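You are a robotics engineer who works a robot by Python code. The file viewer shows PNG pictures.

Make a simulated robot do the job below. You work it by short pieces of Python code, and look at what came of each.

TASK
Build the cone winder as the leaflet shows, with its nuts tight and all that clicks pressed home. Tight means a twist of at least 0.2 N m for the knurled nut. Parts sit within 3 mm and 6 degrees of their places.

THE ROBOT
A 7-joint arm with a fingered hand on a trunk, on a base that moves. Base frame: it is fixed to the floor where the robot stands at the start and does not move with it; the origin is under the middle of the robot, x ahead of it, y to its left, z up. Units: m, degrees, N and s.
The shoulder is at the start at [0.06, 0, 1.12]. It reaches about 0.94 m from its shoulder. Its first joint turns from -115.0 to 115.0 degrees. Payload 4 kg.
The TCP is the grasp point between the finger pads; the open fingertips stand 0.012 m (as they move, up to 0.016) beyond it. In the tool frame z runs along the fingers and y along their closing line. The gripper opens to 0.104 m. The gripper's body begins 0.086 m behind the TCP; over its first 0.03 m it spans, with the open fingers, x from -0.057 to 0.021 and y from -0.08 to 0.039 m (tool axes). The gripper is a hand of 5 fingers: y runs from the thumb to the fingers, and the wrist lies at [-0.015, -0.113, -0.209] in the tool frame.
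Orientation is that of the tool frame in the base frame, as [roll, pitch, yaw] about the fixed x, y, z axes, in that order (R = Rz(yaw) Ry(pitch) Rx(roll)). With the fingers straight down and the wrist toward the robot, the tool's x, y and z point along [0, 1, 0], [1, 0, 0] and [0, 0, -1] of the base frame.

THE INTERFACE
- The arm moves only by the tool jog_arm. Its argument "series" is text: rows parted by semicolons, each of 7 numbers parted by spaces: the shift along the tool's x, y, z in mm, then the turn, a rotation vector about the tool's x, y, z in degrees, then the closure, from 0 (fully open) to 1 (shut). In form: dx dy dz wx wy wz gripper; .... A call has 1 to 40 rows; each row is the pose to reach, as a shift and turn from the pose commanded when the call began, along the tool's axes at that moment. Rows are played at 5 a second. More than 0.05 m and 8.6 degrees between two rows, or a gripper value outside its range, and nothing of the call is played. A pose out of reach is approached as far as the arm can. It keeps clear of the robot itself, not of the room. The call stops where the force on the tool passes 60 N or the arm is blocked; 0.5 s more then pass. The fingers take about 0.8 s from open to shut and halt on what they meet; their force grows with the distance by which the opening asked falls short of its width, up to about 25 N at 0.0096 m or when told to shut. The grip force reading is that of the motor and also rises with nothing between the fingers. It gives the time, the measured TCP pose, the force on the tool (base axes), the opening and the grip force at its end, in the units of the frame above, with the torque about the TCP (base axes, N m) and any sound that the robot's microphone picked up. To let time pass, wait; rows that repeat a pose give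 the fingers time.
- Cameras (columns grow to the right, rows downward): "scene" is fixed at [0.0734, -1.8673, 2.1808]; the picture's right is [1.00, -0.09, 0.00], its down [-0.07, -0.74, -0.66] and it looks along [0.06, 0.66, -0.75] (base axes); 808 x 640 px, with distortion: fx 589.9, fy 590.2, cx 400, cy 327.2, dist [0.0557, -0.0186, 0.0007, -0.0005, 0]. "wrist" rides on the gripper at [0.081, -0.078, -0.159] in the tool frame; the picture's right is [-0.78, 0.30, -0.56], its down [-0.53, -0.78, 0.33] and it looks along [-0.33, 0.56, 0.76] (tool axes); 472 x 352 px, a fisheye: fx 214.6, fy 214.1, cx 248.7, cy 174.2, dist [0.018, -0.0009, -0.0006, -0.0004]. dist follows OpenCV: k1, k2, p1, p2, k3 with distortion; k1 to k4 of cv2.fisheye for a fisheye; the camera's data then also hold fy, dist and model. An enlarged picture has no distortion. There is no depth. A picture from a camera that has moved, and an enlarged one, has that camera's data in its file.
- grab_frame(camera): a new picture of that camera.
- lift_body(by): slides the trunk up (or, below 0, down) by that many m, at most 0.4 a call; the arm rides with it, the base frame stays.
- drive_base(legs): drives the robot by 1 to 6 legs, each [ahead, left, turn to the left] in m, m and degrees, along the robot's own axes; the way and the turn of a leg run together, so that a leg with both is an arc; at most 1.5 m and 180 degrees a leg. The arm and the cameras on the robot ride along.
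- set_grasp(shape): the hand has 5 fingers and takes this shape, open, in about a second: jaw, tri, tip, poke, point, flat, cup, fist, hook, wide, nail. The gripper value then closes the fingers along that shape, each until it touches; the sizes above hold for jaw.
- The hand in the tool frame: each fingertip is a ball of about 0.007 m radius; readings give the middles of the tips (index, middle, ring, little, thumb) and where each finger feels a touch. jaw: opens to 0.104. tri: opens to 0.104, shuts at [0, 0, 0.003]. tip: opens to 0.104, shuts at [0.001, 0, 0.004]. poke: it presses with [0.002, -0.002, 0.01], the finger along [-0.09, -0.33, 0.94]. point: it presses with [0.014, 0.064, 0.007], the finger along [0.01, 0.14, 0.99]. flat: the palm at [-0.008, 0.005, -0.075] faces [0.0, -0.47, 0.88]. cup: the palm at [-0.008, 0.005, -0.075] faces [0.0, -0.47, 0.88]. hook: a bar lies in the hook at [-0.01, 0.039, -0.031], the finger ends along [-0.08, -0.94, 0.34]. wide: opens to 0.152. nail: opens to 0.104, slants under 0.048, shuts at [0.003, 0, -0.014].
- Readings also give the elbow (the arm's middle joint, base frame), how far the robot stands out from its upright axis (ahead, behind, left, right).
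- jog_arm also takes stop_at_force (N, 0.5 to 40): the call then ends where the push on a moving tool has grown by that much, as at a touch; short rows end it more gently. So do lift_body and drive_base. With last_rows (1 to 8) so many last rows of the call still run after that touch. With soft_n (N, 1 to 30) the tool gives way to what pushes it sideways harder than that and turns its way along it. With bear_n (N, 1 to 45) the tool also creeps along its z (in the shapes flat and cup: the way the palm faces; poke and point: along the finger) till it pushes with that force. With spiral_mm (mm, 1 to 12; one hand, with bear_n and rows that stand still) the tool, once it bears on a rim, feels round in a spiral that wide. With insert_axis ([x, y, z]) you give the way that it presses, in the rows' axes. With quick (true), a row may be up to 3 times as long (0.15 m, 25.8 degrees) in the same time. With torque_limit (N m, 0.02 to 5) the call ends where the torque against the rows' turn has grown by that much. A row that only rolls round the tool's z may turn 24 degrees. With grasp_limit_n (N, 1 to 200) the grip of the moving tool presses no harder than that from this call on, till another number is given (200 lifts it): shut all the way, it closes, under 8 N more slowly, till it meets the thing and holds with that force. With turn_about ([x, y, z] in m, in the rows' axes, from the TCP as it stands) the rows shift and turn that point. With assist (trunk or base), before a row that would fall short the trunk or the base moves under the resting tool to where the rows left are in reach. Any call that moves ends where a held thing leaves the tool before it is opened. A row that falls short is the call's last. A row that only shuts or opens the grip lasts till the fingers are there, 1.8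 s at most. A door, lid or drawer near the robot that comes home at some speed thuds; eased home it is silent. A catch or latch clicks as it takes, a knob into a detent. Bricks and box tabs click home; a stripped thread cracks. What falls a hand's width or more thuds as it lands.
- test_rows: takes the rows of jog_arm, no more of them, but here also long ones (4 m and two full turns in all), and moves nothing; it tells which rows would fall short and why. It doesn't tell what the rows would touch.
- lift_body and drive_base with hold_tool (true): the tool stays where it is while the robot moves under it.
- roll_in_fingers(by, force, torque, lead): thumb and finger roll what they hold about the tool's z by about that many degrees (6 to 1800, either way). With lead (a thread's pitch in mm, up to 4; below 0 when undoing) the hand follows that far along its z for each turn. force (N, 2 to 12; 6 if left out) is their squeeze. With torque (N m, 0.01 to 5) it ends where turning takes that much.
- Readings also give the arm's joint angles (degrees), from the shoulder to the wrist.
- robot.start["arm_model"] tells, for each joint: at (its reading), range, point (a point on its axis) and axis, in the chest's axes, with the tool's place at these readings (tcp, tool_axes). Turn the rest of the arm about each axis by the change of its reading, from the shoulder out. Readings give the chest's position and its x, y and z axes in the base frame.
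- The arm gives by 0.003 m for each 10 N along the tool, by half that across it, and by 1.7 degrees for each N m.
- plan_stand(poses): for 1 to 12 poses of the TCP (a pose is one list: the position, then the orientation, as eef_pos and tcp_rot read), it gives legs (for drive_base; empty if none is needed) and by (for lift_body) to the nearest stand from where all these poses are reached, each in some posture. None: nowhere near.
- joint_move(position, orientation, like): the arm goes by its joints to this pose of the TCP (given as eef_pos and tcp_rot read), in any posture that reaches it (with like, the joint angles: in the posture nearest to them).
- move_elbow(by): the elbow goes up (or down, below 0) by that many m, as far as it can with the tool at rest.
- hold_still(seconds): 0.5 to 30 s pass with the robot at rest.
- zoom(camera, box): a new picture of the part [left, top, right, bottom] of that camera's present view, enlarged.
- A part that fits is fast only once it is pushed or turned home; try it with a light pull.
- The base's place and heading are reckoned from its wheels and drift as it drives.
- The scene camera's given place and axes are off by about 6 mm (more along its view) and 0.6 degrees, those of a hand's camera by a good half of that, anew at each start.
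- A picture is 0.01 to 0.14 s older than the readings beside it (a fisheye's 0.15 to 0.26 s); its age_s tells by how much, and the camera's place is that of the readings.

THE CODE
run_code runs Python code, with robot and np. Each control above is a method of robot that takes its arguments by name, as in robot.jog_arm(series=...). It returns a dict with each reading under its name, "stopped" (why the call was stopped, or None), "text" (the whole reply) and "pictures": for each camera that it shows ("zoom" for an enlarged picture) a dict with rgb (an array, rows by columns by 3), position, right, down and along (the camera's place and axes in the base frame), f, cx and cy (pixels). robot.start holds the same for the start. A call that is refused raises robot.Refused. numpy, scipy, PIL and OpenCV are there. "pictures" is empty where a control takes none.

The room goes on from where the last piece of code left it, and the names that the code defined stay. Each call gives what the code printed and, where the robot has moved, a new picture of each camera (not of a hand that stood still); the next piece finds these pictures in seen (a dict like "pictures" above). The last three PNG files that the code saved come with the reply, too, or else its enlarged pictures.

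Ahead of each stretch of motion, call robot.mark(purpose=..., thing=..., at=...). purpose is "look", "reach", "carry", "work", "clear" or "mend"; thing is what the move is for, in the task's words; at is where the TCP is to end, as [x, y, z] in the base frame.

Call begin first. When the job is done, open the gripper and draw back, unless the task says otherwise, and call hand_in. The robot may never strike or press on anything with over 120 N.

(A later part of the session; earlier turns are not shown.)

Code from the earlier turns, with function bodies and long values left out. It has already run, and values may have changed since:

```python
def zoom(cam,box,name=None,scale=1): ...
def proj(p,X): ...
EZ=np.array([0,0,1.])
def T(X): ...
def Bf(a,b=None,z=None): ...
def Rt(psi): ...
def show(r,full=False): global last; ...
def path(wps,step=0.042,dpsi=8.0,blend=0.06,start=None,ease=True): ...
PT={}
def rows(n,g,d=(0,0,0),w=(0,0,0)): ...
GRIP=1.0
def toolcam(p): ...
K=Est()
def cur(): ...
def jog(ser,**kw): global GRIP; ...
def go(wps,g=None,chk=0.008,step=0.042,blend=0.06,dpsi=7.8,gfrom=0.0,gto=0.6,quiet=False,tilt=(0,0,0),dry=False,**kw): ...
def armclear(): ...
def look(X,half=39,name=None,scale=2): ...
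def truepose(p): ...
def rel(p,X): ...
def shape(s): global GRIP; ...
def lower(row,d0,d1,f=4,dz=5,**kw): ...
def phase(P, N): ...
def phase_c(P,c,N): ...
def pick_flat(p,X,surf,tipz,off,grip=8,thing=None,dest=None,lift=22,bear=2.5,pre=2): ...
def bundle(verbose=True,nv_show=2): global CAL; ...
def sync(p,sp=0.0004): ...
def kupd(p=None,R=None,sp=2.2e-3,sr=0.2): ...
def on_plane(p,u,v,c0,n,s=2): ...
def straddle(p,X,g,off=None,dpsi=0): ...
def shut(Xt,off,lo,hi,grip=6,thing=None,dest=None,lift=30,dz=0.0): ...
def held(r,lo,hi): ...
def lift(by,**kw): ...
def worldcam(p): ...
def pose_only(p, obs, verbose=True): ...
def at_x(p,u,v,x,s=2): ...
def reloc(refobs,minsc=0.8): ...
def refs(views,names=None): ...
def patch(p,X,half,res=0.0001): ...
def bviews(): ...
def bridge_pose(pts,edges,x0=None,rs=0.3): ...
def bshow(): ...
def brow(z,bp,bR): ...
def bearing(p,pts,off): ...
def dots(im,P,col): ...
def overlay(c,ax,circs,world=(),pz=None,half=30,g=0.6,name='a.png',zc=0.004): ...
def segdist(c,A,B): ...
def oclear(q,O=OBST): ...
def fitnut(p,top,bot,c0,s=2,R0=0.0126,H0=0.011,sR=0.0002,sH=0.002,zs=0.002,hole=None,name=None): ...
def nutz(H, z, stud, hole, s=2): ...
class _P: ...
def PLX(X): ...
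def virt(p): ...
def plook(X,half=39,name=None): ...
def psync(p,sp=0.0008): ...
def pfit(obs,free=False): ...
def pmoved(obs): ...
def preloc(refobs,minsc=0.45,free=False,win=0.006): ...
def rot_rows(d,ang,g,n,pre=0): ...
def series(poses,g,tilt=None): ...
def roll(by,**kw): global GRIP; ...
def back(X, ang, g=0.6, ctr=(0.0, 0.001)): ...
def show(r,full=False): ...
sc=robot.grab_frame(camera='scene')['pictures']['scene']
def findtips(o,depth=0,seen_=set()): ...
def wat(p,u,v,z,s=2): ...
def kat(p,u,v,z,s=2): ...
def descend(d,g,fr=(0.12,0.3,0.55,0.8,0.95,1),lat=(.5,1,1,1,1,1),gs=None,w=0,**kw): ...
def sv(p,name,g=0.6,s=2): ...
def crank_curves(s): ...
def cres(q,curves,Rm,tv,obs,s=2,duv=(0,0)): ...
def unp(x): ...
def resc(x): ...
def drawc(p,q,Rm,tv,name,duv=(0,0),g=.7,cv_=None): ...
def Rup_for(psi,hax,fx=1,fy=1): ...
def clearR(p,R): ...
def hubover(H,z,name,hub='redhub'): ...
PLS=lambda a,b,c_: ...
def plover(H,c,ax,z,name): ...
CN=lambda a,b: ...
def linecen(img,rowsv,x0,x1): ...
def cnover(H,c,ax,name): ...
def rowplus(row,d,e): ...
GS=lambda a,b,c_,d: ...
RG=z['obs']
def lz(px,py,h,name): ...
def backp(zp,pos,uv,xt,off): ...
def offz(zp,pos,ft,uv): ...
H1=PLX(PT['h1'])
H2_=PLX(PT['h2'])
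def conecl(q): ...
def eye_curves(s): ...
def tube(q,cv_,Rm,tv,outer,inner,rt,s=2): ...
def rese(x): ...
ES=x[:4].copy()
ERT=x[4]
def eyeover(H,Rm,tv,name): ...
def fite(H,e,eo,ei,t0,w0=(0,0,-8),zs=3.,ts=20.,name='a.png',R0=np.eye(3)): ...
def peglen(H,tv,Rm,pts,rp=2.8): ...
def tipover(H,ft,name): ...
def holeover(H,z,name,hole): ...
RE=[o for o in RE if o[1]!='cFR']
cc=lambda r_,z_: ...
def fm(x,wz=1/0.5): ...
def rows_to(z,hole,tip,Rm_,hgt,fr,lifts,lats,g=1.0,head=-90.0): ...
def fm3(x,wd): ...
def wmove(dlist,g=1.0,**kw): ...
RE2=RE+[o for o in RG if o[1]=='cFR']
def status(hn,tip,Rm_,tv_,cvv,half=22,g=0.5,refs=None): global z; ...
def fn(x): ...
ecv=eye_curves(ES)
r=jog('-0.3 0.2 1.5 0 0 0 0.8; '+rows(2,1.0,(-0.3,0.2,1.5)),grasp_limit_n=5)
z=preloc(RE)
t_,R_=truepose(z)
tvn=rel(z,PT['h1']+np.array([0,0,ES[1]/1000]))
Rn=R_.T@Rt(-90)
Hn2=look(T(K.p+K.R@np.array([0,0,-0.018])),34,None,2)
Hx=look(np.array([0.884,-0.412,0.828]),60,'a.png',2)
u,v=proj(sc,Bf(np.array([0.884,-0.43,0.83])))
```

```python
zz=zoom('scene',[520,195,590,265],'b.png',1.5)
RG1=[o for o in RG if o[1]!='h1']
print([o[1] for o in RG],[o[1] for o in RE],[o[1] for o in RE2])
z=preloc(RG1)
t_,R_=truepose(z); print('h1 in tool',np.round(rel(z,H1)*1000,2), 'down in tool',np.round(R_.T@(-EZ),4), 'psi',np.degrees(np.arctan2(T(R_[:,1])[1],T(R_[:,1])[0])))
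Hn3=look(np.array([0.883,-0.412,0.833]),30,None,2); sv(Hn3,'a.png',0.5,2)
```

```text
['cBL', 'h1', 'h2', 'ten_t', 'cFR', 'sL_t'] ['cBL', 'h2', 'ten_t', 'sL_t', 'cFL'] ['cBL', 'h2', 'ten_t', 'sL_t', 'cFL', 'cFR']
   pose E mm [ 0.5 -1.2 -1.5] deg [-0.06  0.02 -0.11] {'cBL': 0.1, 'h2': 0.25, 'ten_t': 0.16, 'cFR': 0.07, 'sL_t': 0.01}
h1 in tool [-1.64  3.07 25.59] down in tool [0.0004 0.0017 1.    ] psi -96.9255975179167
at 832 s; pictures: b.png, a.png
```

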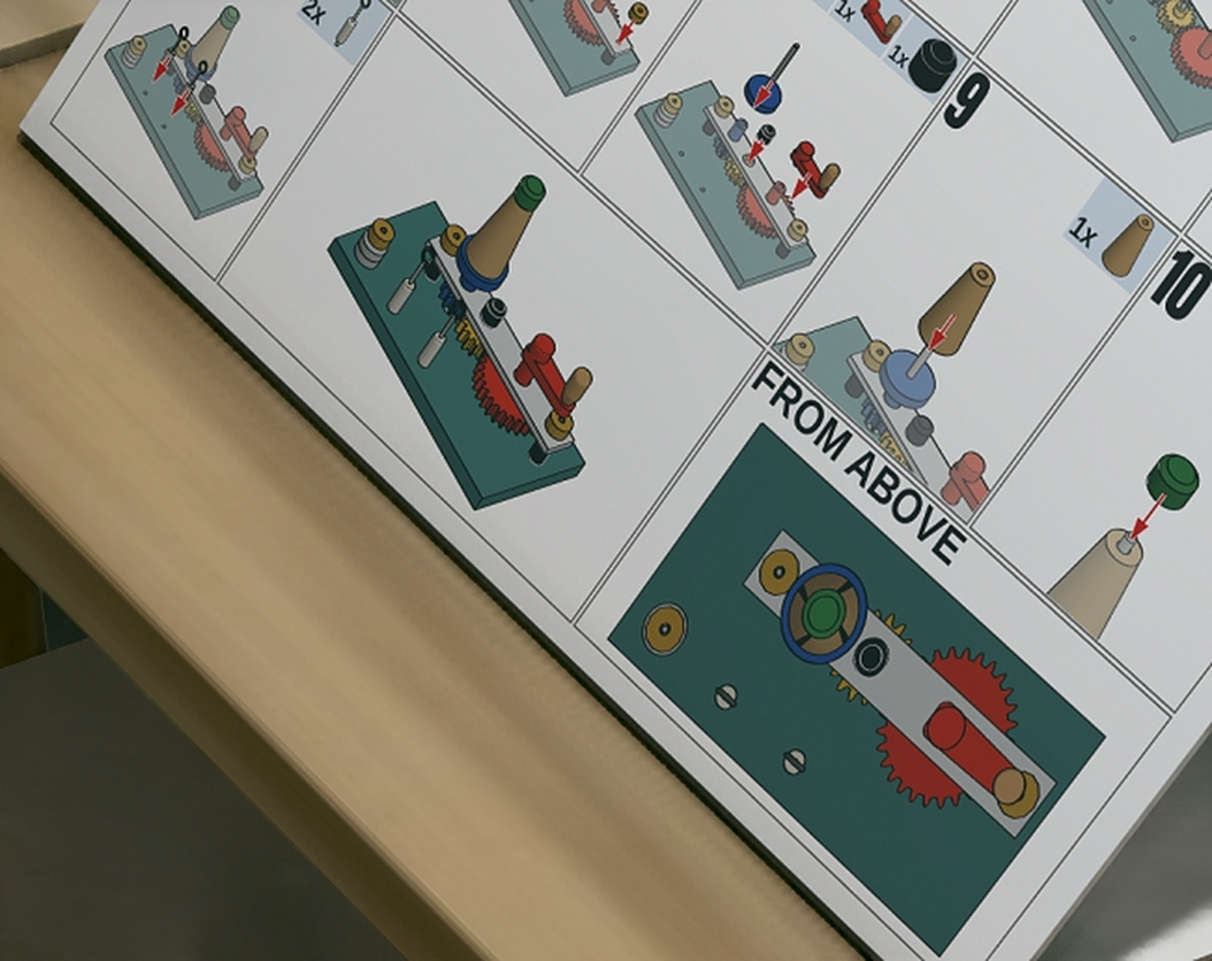

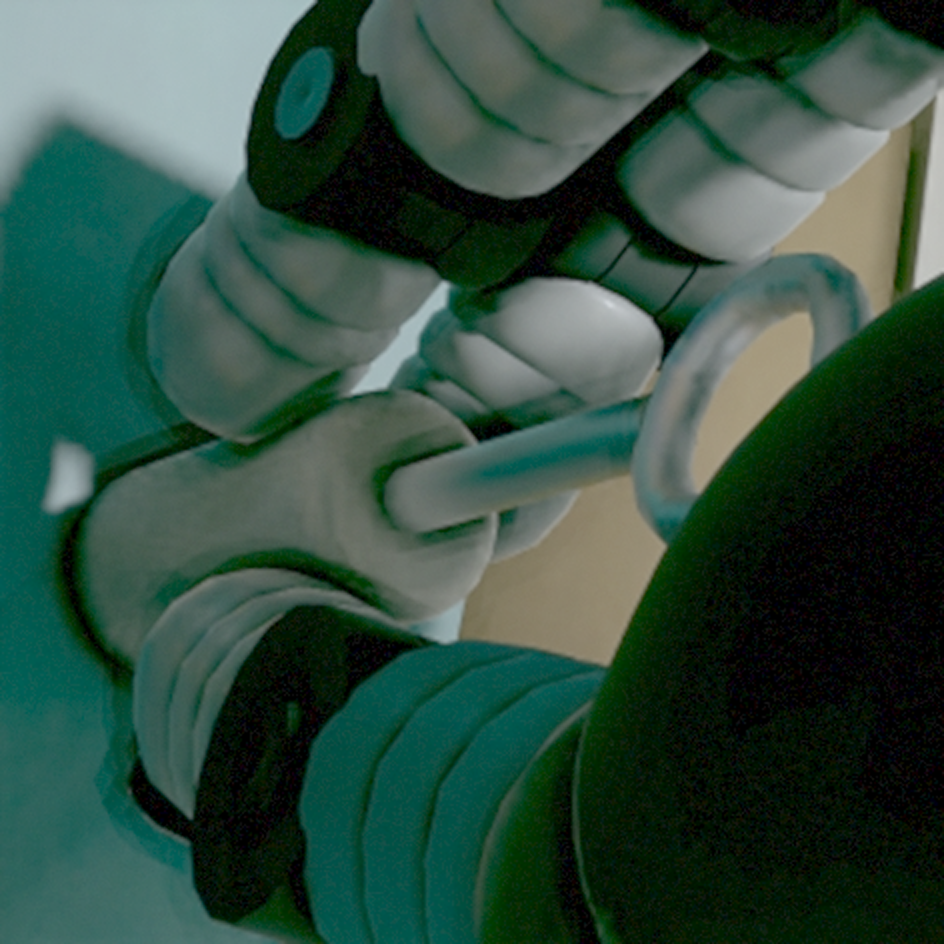

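```python
e3=dict(T=[(400,391),(440,405),(470,430),(497,520),(490,560),(465,598),(430,617)],B=[(100,492),(83,520),(76,560),(82,605),(100,640),(125,665)])
eo3=[(667,543),(645,515),(633,470),(640,420),(660,370),(690,320),(730,280),(780,256),(820,254),(855,275),(872,315)]
ei3=[(697,492),(693,450),(705,400),(730,360),(765,325),(800,312),(812,325),(812,365)]
tv3,Rm3=fite(Hn3,e3,eo3,ei3,(-0.5,0.5,-4.2),(0,0,-3),zs=0.3)
holeover(Hn3,z,'a.png','h1')
t_,R_=truepose(z); Y=R_@Rm3[:,1]; Yt=T(Y); print('ring heading',np.degrees(np.arctan2(Yt[1],Yt[0])),'axis world',np.round(T(R_@Rm3[:,2]),3),'base centre tool',np.round((tv3+Rm3[:,2]*0.0298)*1000,2))
```

```text
top [-0.68 -1.08 -4.05] rot [-2.55 -0.42 -3.25] sd [0.18 0.18 0.33 0.16 0.12 0.91] rms 0.77 axis [-0.006  0.045  0.999]
ring heading -93.6611647572548 axis world [-0.012 -0.042 -0.999] base centre tool [-0.86  0.25 25.72]
at 832 s; pictures: a.png
```

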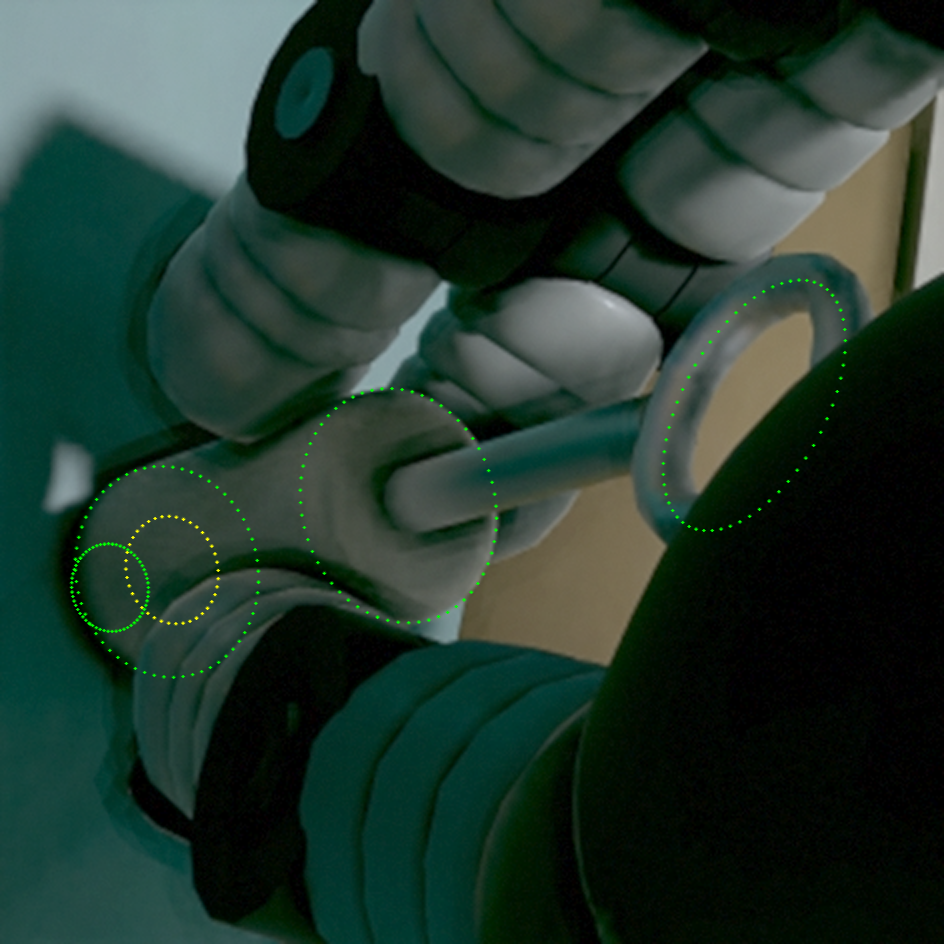

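```python
q=cur(); robot.mark(purpose='work',thing='first eyelet',at=Bf(q[0],q[1],q[2]-0.003).tolist())
r=jog('-0.05 0.5 0 0 0 -1.8 1; -0.1 1.0 0 0 0 -3.7 1; -0.1 1.0 0 0 0 -3.7 1',grasp_limit_n=12)
print(r['fingertips'],r.get('touch'))
z=preloc(RG1)
t_,R_=truepose(z); print('h1 in tool',np.round(rel(z,PT['h1'])*1000,2), 'down in tool',np.round(R_.T@(-EZ),4), 'psi',np.degrees(np.arctan2(T(R_[:,1])[1],T(R_[:,1])[0])))
Hn4=look(np.array([0.883,-0.412,0.833]),30,None,2); sv(Hn4,'b.png',0.5,2); eyeover(Hn4,Rm3,tv3,'a.png'); holeover(Hn4,z,'a.png','h1')
```

```text
t 833.2 T [ 0.8815 -0.4137  0.8222] psi -94.0 zax [-0.003  0.004] F [0.3 0.7 0.4] M [-0.   -0.01  0.03] op 0.0041 gf 8.0 stop None
   est [  0.8839  -0.4139   0.82   -93.7687] innov mm [-2.7  0.3  2.5]
[[0.0086, 0.0064, 0.0041], [-0.0087, 0.0072, 0.0045], [-0.0252, -0.0045, -0.0649], [-0.0369, -0.0059, -0.0703], [0.0008, -0.0094, 0.0018]] [[0.0054, 0.004, 0.004], [-0.0059, 0.0051, 0.0079], None, None, [-0.0007, -0.0057, 0.0031]]
   pose E mm [ 0.9 -0.7 -1.3] deg [ 0.01 -0.01 -0.19] {'cBL': 0.06, 'h2': 0.11, 'ten_t': 0.16, 'cFR': 0.14, 'sL_t': 0.08}
h1 in tool [ 0.57 -1.66 26.03] down in tool [0.0037 0.0011 1.    ] psi -93.6482671367371
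at 833 s; pictures: scene, wrist, b.png, a.png
```

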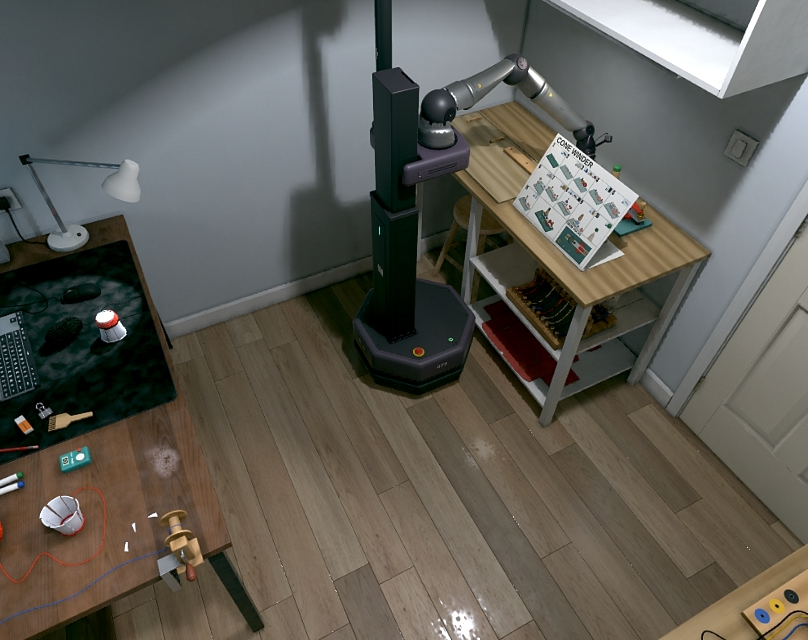

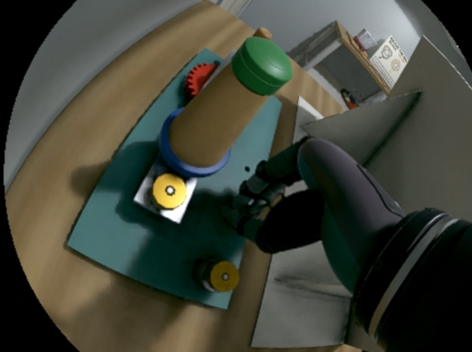

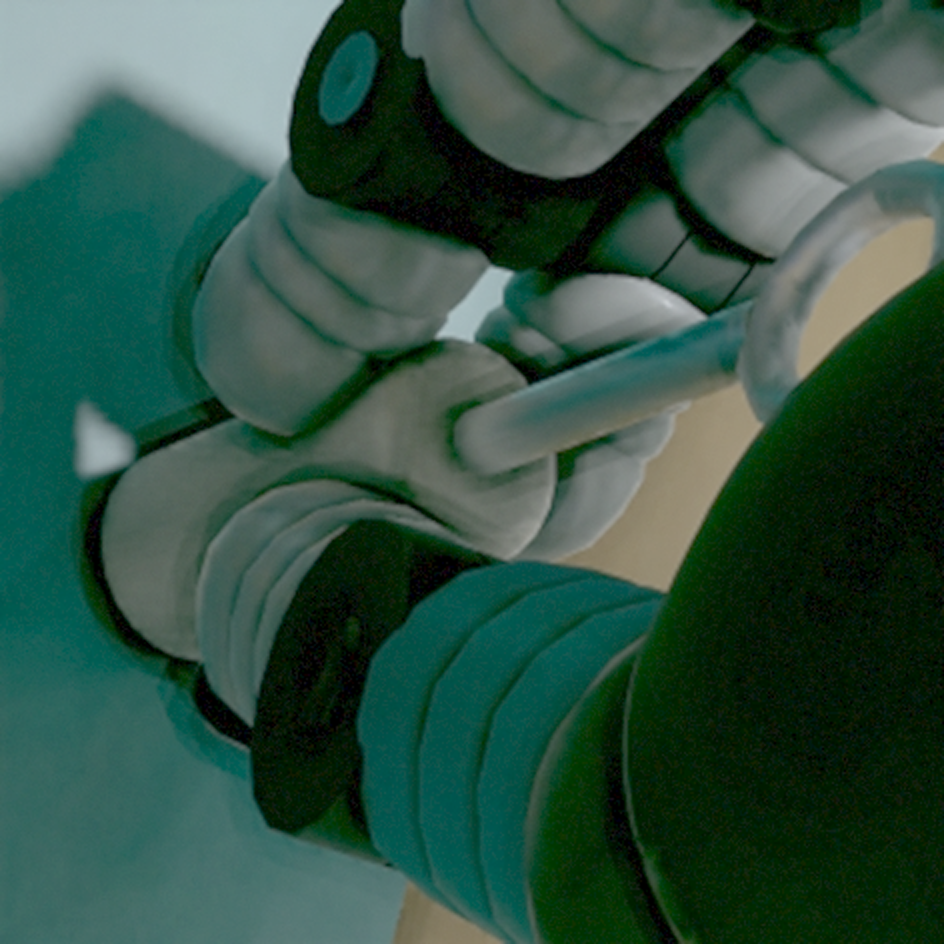

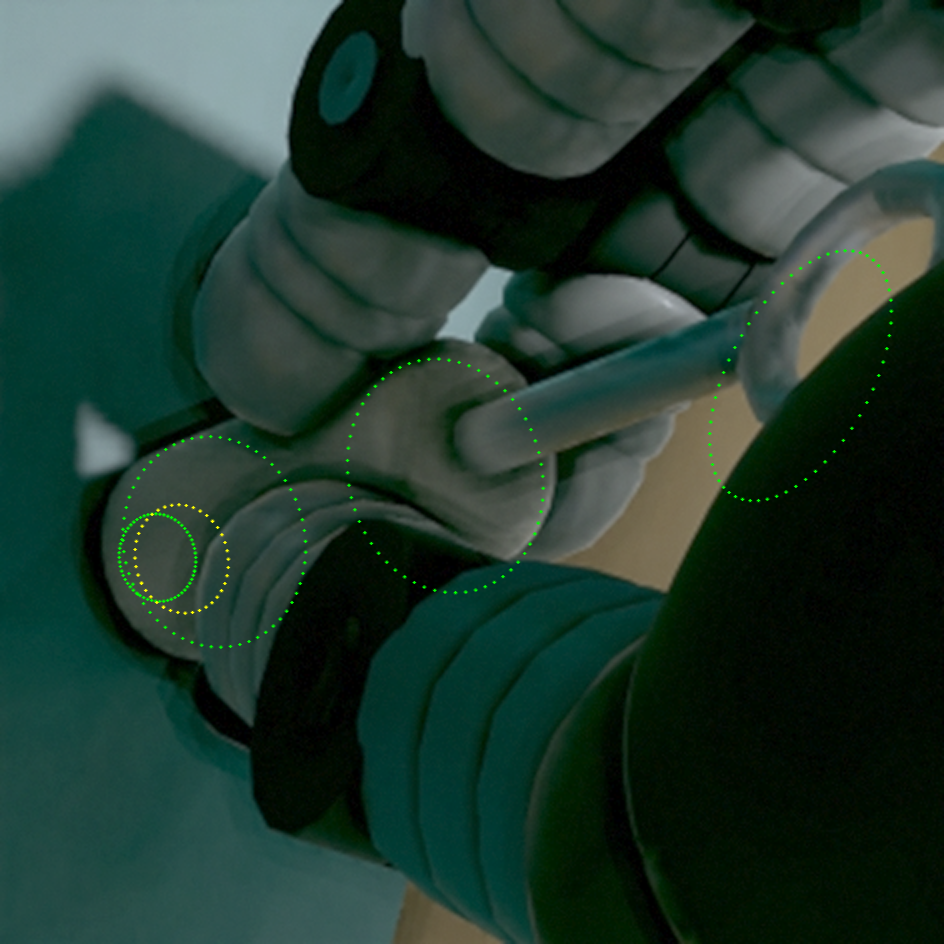

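```python
e4=dict(T=[(445,338),(480,346),(510,366),(556,460),(553,500),(537,535),(515,557)],B=[(135,452),(112,485),(101,530),(106,575),(125,615),(155,645),(185,658)])
eo4=[(765,423),(745,395),(738,360),(750,305),(775,260),(805,220),(850,182),(895,162),(935,160)]
ei4=[(800,380),(799,340),(815,300),(845,260),(880,230),(915,217),(935,228)]
tv4,Rm4=fite(Hn4,e4,eo4,ei4,(-0.5,0.5,-3.9),(0,0,-3),zs=0.3)
holeover(Hn4,z,'a.png','h1')
t_,R_=truepose(z); Y=R_@Rm4[:,1]; Yt=T(Y); print('ring heading',np.degrees(np.arctan2(Yt[1],Yt[0])),'axis world',np.round(T(R_@Rm4[:,2]),3),'base centre tool',np.round((tv4+Rm4[:,2]*0.0298)*1000,2))
```

```text
top [-1.24  0.94 -4.1 ] rot [4.85 3.71 1.49] sd [0.2  0.2  0.36 0.23 0.22 1.44] rms 1.22 axis [ 0.066 -0.084  0.994]
ring heading -94.99791442176861 axis world [ 0.067  0.081 -0.994] base centre tool [ 0.72 -1.56 25.53]
at 833 s; pictures: a.png
```

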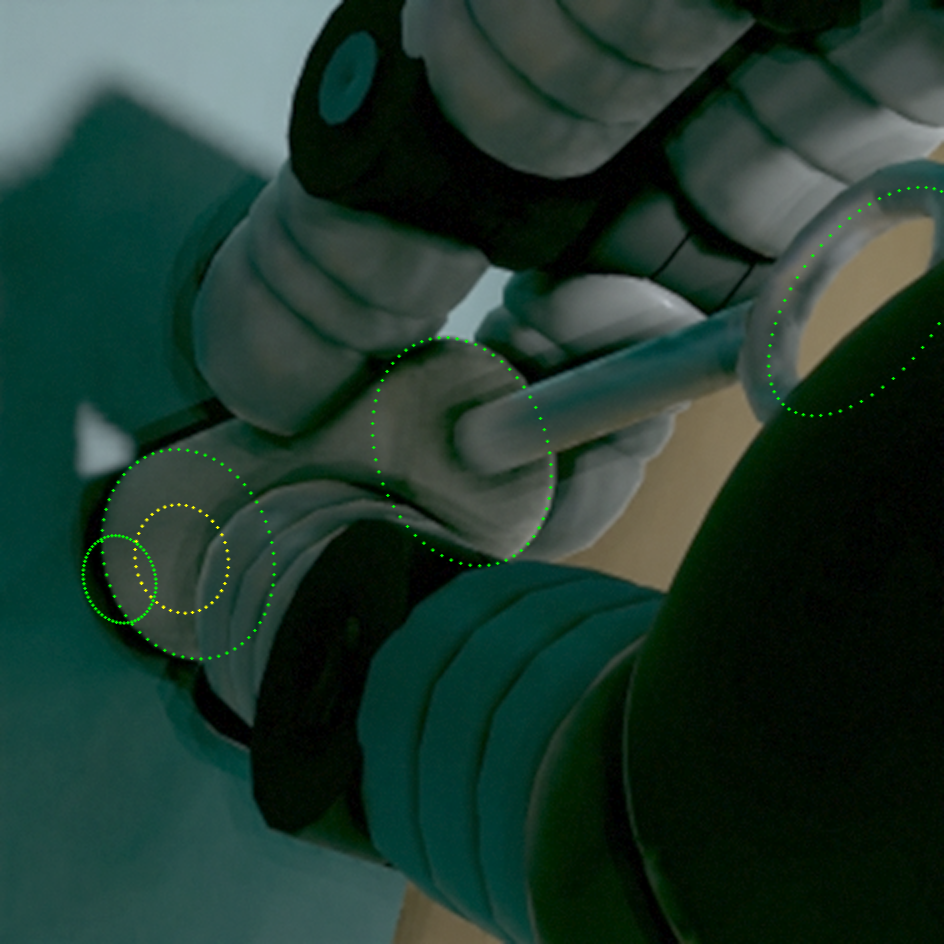

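```python
r=jog('0.45 -0.55 0 0 0 -2.5 1; 0.9 -1.1 0.2 0 0 -5 1; 0.9 -1.1 0.2 0 0 -5 1')
print(r['fingertips'],r.get('touch'))
z=preloc(RG1)
t_,R_=truepose(z); print('h1 in tool',np.round(rel(z,PT['h1'])*1000,2), 'down in tool',np.round(R_.T@(-EZ),4), 'psi',np.degrees(np.arctan2(T(R_[:,1])[1],T(R_[:,1])[0])))
Hn5=look(np.array([0.883,-0.412,0.836]),30,None,2); sv(Hn5,'b.png',0.5,2)
```

```text
t 834.4 T [ 0.8812 -0.4125  0.8224] psi -89.1 zax [-0.002  0.007] F [-2.6 -2.7  0.3] M [-0.08  0.1  -0.01] op 0.0051 gf 12.0 stop None
   est [  0.8832  -0.4138   0.8202 -89.1486] innov mm [-2.2  1.5  2.5]
[[0.0084, 0.0052, 0.0029], [-0.0087, 0.0072, 0.0045], [-0.0252, -0.0045, -0.0649], [-0.0369, -0.0059, -0.0703], [0.0008, -0.0094, 0.0018]] [[0.0048, 0.0048, 0.0027], [-0.0051, 0.0053, 0.0095], None, None, [0.0002, -0.0063, 0.0018]]
   pose E mm [ 1.  -1.9 -1.3] deg [-0.05  0.    0.05] {'cBL': 0.04, 'h2': 0.2, 'ten_t': 0.12, 'cFR': 0.02, 'sL_t': 0.04}
h1 in tool [ 0.45  0.02 25.93] down in tool [0.004  0.0055 1.    ] psi -88.47570715623355
at 834 s; pictures: scene, wrist, b.png
```

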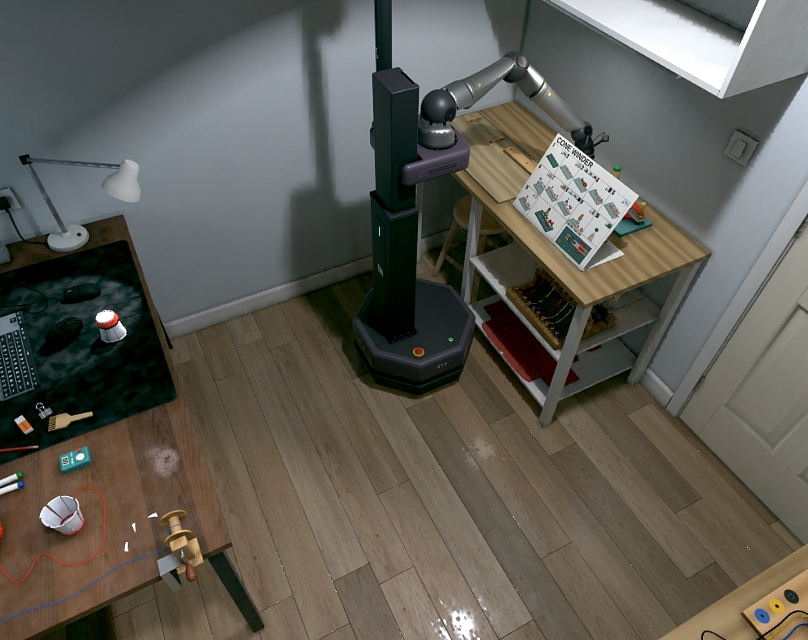

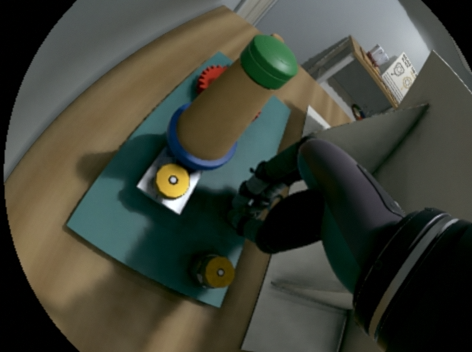

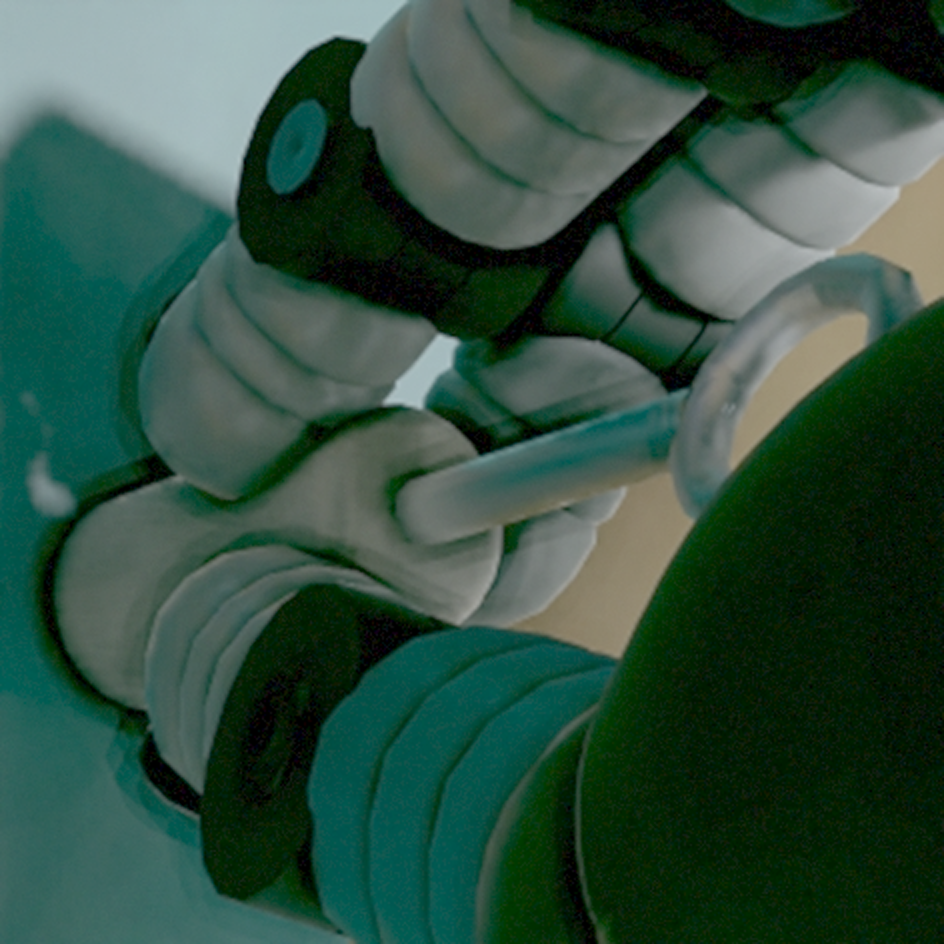

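```python
e5=dict(T=[(395,406),(430,412),(460,432),(502,535),(498,575),(482,603),(462,622)],B=[(95,503),(68,535),(54,580),(58,625),(75,665),(105,695),(135,708)])
eo5=[(697,520),(678,495),(671,460),(680,410),(700,368),(735,322),(780,280),(825,258),(870,255),(908,272),(922,305)]
ei5=[(731,470),(735,425),(755,385),(790,345),(825,320),(855,312),(868,325),(867,345)]
def erep(tv,Rm):
    t_,R_=truepose(z); Y=R_@Rm[:,1]; Yt=T(Y); print('ring heading %.1f'%np.degrees(np.arctan2(Yt[1],Yt[0])),'axis world',np.round(T(R_@Rm[:,2]),3),'base centre tool',np.round((tv+Rm[:,2]*0.0298)*1000,2))
tv5,Rm5=fite(Hn5,e5,eo5,ei5,(-0.5,0.5,-4.0),(0,0,0),zs=0.3); holeover(Hn5,z,'a.png','h1'); erep(tv5,Rm5)
print('force in tool',np.round(K.R.T@np.array(last['contact_force']),2), last.get('mean force'), last.get('mean_force'))
print(last['text'])
```

```text
top [-0.82  0.24 -4.04] rot [1.49 2.93 2.61] sd [0.16 0.17 0.29 0.19 0.15 1.11] rms 1.05 axis [ 0.052 -0.025  0.998]
ring heading -91.1 axis world [ 0.047  0.031 -0.998] base centre tool [ 0.72 -0.5  25.71]
force in tool [-2.63  2.7  -0.3 ] None None
clock: 834.4
eef_pos: [0.9711, -0.0608, 0.8224]
tcp_rot: [-179.6, 0.1, 22.4]
contact_force: [-1.4, -3.5, 0.3]
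torque: [-0.11, 0.06, -0.01]
opening: 0.0051
gripper_force: 12.0
shape: tri
fingertips: [[0.0084, 0.0052, 0.0029], [-0.0087, 0.0072, 0.0045], [-0.0252, -0.0045, -0.0649], [-0.0369, -0.0059, -0.0703], [0.0008, -0.0094, 0.0018]]
touch: [[0.0048, 0.0048, 0.0027], [-0.0051, 0.0053, 0.0095], -, -, [0.0002, -0.0063, 0.0018]]
joint angles: [-14.3, 85.6, -44.2, 63.2, 12.4, 39.1, 86.7]
elbow: [0.6452, 0.1097, 1.2456]
joints allow a turn about the tool's z of: [50.0, -90.0]
trunk travel left (down, up): [-0.797, 0.193]
robot x, y, heading: [0.3073, -0.1137, 21.4]
stands out: [0.671, 0.276, 0.276, 0.276]
chest position: [0.3081, -0.1134, 1.2167]
chest axes: [[0.9305, 0.3663, -0.0019], [-0.3663, 0.9305, -0.0004], [0.0016, 0.0011, 1.0]]
at 834 s; pictures: a.png
```

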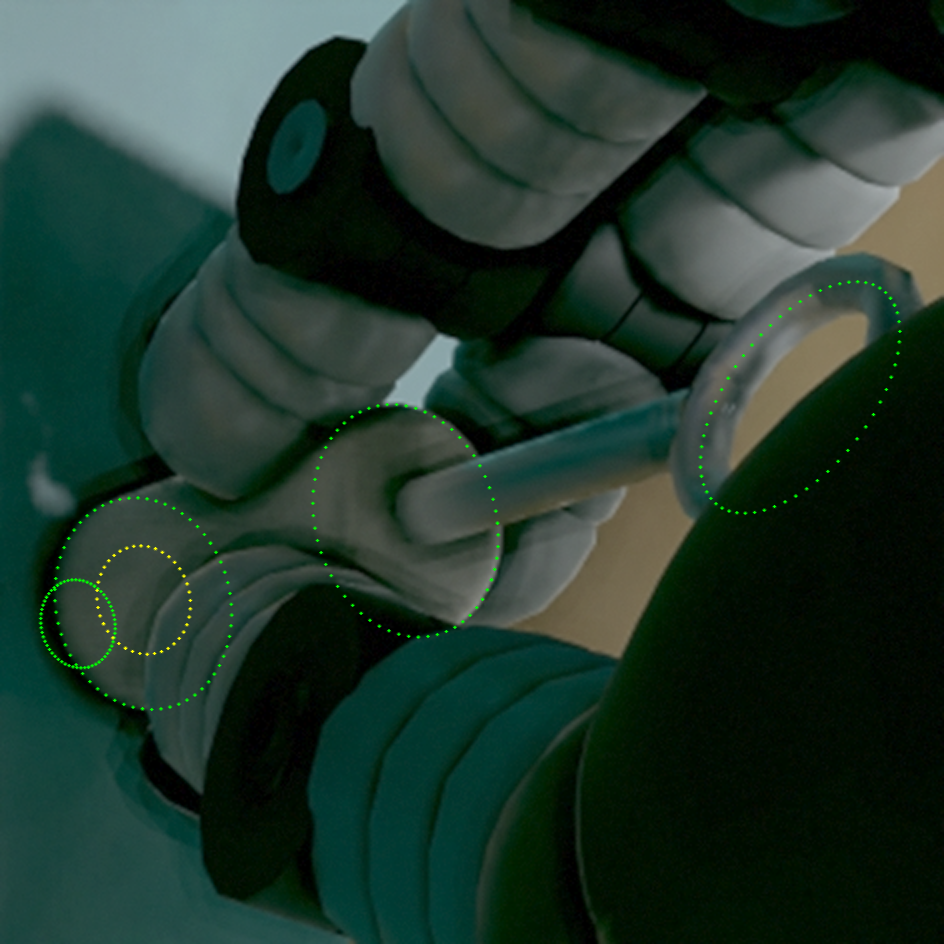

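```python
r=jog('0.15 -0.1 0.3 -0.9 -1.4 -0.3 1; 0.3 -0.2 0.8 -1.75 -2.75 -0.6 1; 0.3 -0.2 2 -1.75 -2.75 -0.6 1; 0.3 -0.2 3.2 -1.75 -2.75 -0.6 1; 0.3 -0.2 4.4 -1.75 -2.75 -0.6 1; 0.3 -0.2 5.5 -1.75 -2.75 -0.6 1',stop_at_force=9)
print(r['fingertips'],r.get('touch'), r.get('heard'))
z=preloc(RG1)
t_,R_=truepose(z); print('h1 in tool',np.round(rel(z,PT['h1'])*1000,2), 'down in tool',np.round(R_.T@(-EZ),4), 'psi',np.degrees(np.arctan2(T(R_[:,1])[1],T(R_[:,1])[0])))
Hn6=look(np.array([0.883,-0.412,0.836]),30,None,2); sv(Hn6,'b.png',0.5,2)
```

```text
t 835.9 T [ 0.8817 -0.4124  0.8214] psi -88.2 zax [-0.05  -0.028] F [-1.6 -1.4  6.3] M [-0.09  0.06 -0.01] op 0.0055 gf 12.2 stop None
   EXTRA {'heard': 'snap'}
   est [  0.8829  -0.4132   0.8154 -88.3197] innov mm [-1.3  0.8  6.9]
[[0.0087, 0.0065, 0.0032], [-0.0087, 0.0072, 0.0045], [-0.0252, -0.0045, -0.0649], [-0.0369, -0.0059, -0.0703], [0.0017, -0.0098, 0.0021]] [[0.0046, 0.0048, 0.0025], [-0.0065, 0.005, 0.0094], None, None, [0.001, -0.0059, 0.0021]] snap
   pose E mm [ 0.3 -0.6 -0.7] deg [-0.03  0.03 -0.01] {'cBL': 0.08, 'h2': 0.17, 'ten_t': 0.06, 'cFR': 0.1, 'sL_t': 0.05}
h1 in tool [ 0.94 -0.25 24.9 ] down in tool [ 0.0499 -0.0297  0.9983] psi -87.71864070968375
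at 836 s; pictures: scene, wrist, b.png
```

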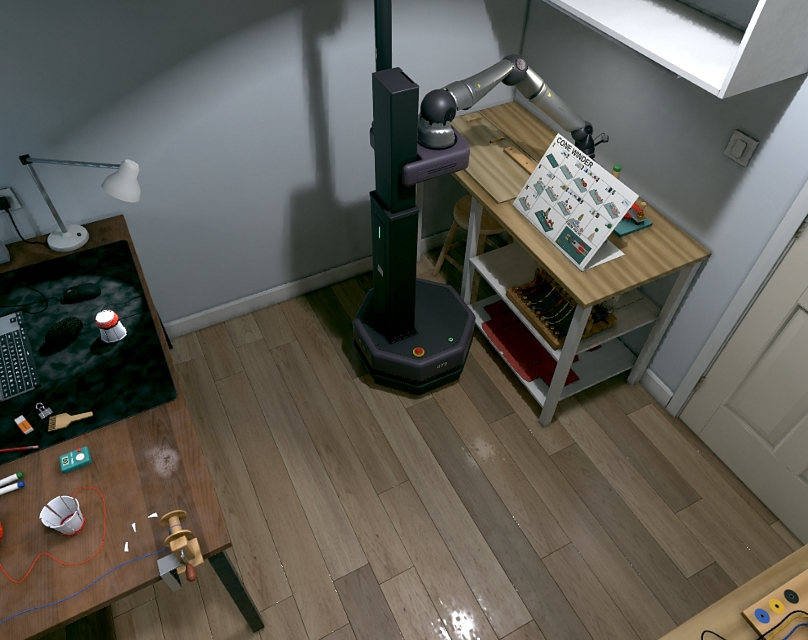

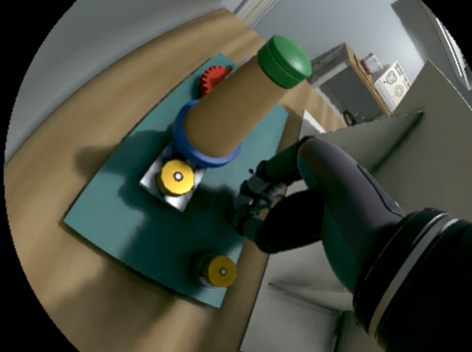

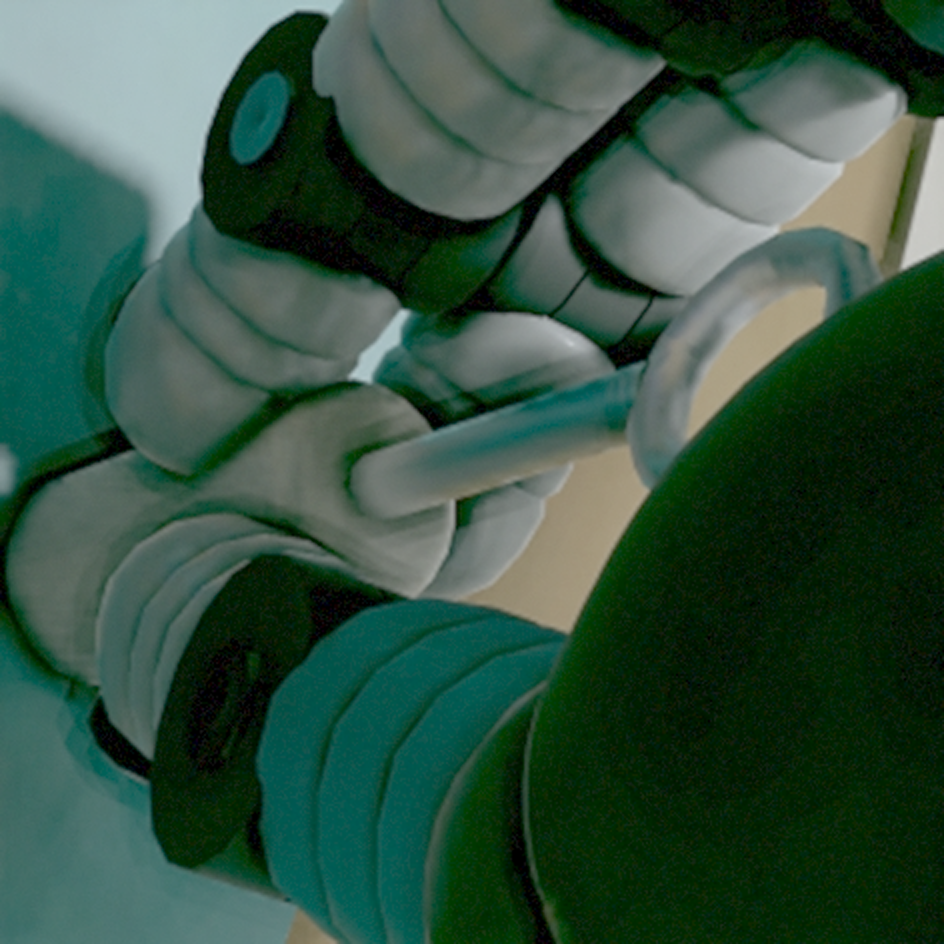

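```python
q=cur(); robot.mark(purpose='clear',thing='first eyelet',at=Bf(q[0],q[1],0.895).tolist())
v=K.R.T@EZ
r=jog('; '.join('%.2f %.2f %.2f 0 0 0 %.2f'%(*(v*h),g) for h,g in [(3,0.9),(5,0.72),(6,0.72)]))
print(r['fingertips'],r.get('touch'))
Hn7=look(np.array([0.883,-0.412,0.836]),34,None,2); sv(Hn7,'b.png',0.5,2)
```

```text
t 837.1 T [ 0.8833 -0.4098  0.822 ] psi -88.3 zax [-0.05  -0.026] F [ 0.5 -0.1  0.2] M [ 0.   -0.02 -0.02] op 0.0311 gf 0.1 stop None
   est [  0.8834  -0.4125   0.8246 -88.2401] innov mm [-0.1  3.1 -3. ]
[[0.0083, 0.0218, 0.0037], [-0.0095, 0.0225, 0.0037], [-0.025, -0.0069, -0.0556], [-0.0363, -0.0089, -0.0631], [0.0008, -0.0214, 0.0026]] None
at 837 s; pictures: scene, wrist, b.png
```

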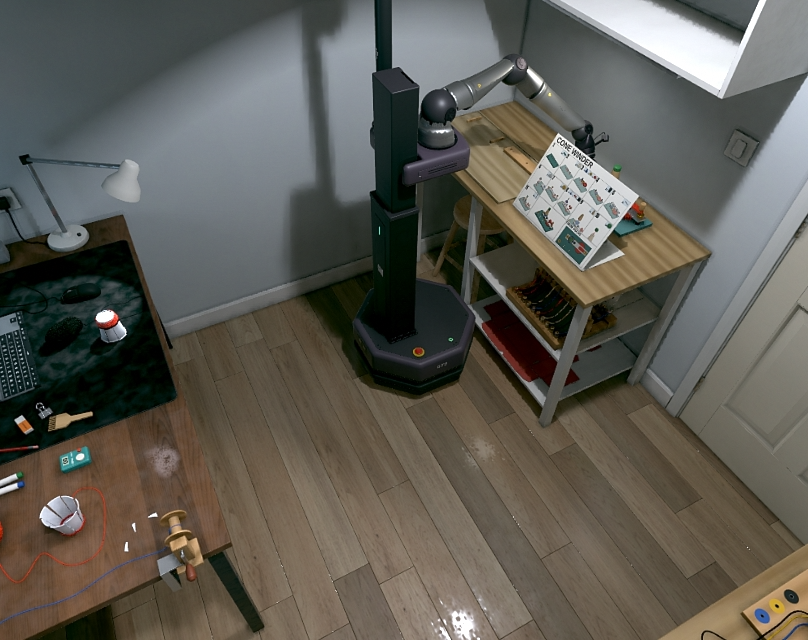

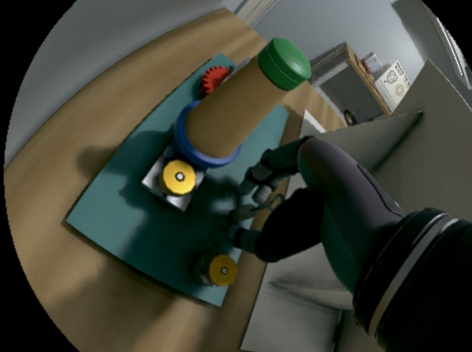

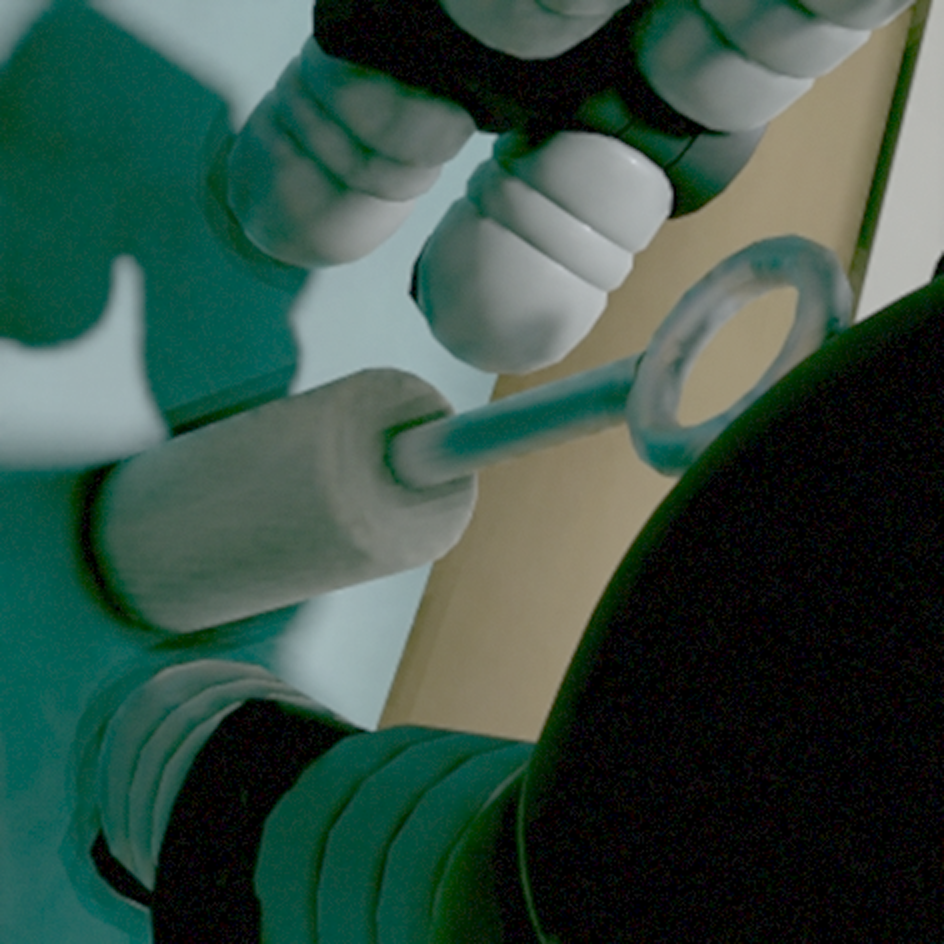

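```python
z=preloc(RG1)
e7=dict(T=[(385,368),(415,377),(440,395),(476,490),(468,525),(445,553)],B=[(122,462),(103,490),(95,530),(103,570),(125,605),(155,627),(185,632)])
eo7=[(670,475),(642,455),(627,415),(637,372),(655,335),(685,292),(725,258),(770,238),(810,240),(840,265),(853,300)]
ei7=[(680,420),(683,380),(705,342),(740,310),(775,288),(797,292),(793,325),(770,365),(735,402),(700,423)]
h=rel(z,PT['h1']); t_,R_=truepose(z); dn=R_.T@(-EZ); print(h*1000,(h-dn*0.0298)*1000)
tv7,Rm7=fite(Hn7,e7,eo7,ei7,(h-dn*0.0298)*1000,(0,0,0),zs=0.3); holeover(Hn7,z,'a.png','h1'); erep(tv7,Rm7)
q=cur()
wp=[(q[0],q[1],0.905,-92),(0.89,-0.30,0.915,-97),(0.885,-0.20,0.915,-97),(0.8109,-0.2168,0.897,-97)]
go(wp,0.76,blend=0.025,dry=True)
P=path(wp,blend=0.025,dpsi=7.8); print(np.round(P,3)); print([min(conecl(p)) for p in P])
```

```text
lost h2 0.26
   pose E mm [ 0.8  0.2 -1.7] deg [-0.02 -0.01  0.01] {'cBL': 0.06, 'ten_t': 0.08, 'cFR': 0.13, 'sL_t': 0.01}
[-0.2055  1.3086 26.1797] [-1.6813  2.049  -3.5745]
top [-2.01  2.31 -2.98] rot [1.64 2.69 5.5 ] sd [0.38 0.37 0.7  0.23 0.2  0.54] rms 0.92 axis [ 0.048 -0.026  0.998]
ring heading -93.4 axis world [-0.001  0.002 -1.   ] base centre tool [-0.57  1.53 26.78]
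rows 11 min leaf/back/left/cup/reach [0.03  0.073 0.438 0.083 0.101] [10  5  8  4  7]
every row is in reach
fingertips at the last pose, as now bent (base frame): [[0.846, 0.076, 0.895], [0.829, 0.071, 0.895], [0.806, 0.095, 0.955], [0.795, 0.093, 0.962], [0.827, 0.116, 0.896]]
[[  0.885  -0.411   0.837 -89.083]
 [  0.885  -0.411   0.87  -90.483]
 [  0.885  -0.399   0.904 -92.434]
 [  0.887  -0.362   0.909 -94.219]
 [  0.889  -0.324   0.913 -95.922]
 [  0.889  -0.286   0.915 -96.947]
 [  0.887  -0.248   0.915 -97.   ]
 [  0.882  -0.21    0.914 -97.   ]
 [  0.847  -0.209   0.906 -97.   ]
 [  0.822  -0.214   0.9   -97.   ]
 [  0.811  -0.217   0.897 -97.   ]]
[np.float64(0.026), np.float64(0.028), np.float64(0.04), np.float64(0.053), np.float64(0.076), np.float64(0.104), np.float64(0.136), np.float64(0.171), np.float64(0.186), np.float64(0.195), np.float64(0.199)]
at 837 s; pictures: scene, wrist, a.png
```

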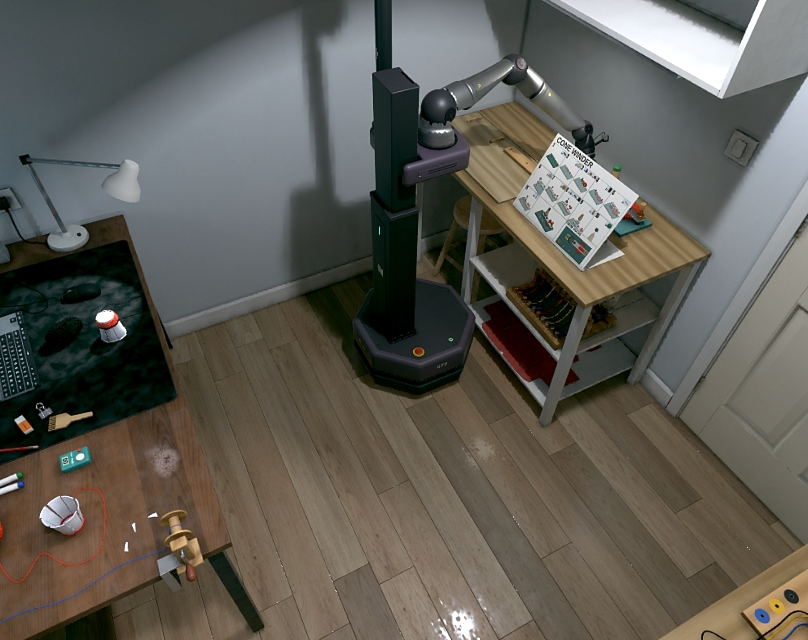

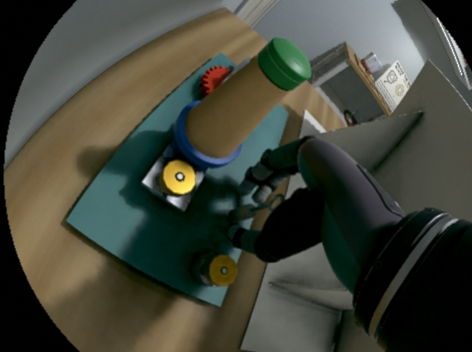

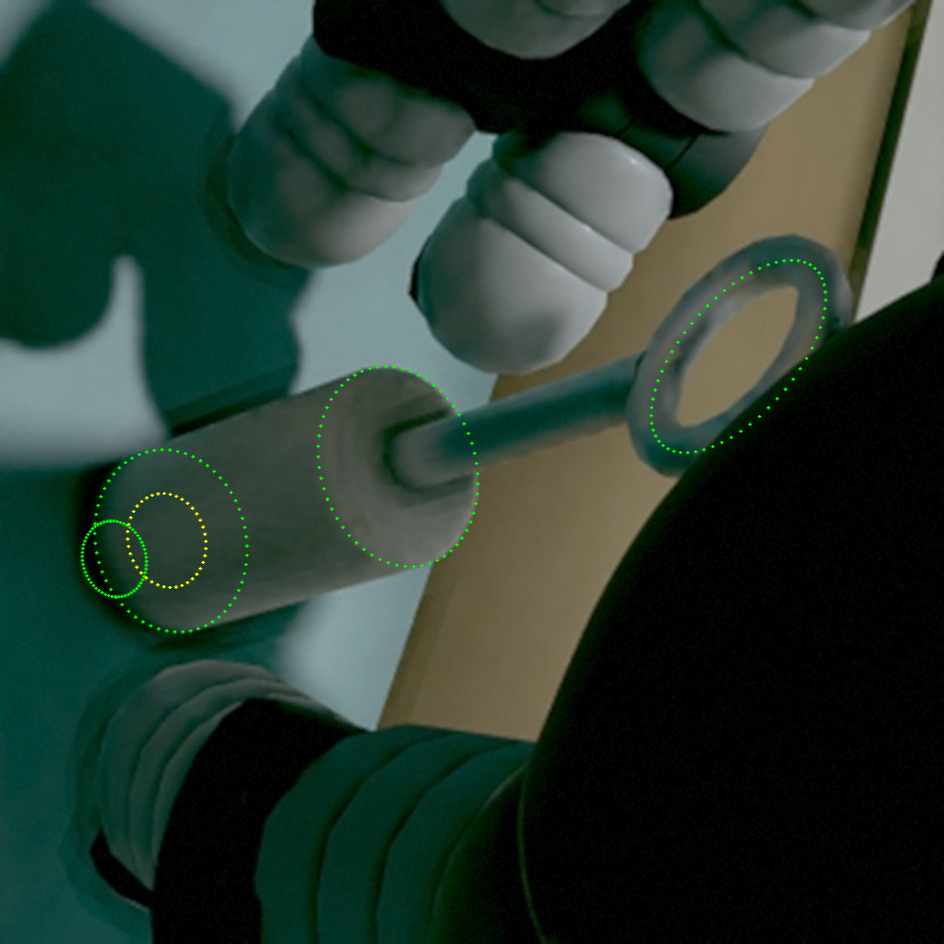

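```python
Xr=T(K.p+K.R@(tv7-Rm7[:,2]*0.0325)); Hr7=look(Xr,16,None,2); sv(Hr7,'b.png',0.6,2); eyeover(Hr7,Rm7,tv7,'a.png')
```

```text
at 837 s; pictures: b.png, a.png
```

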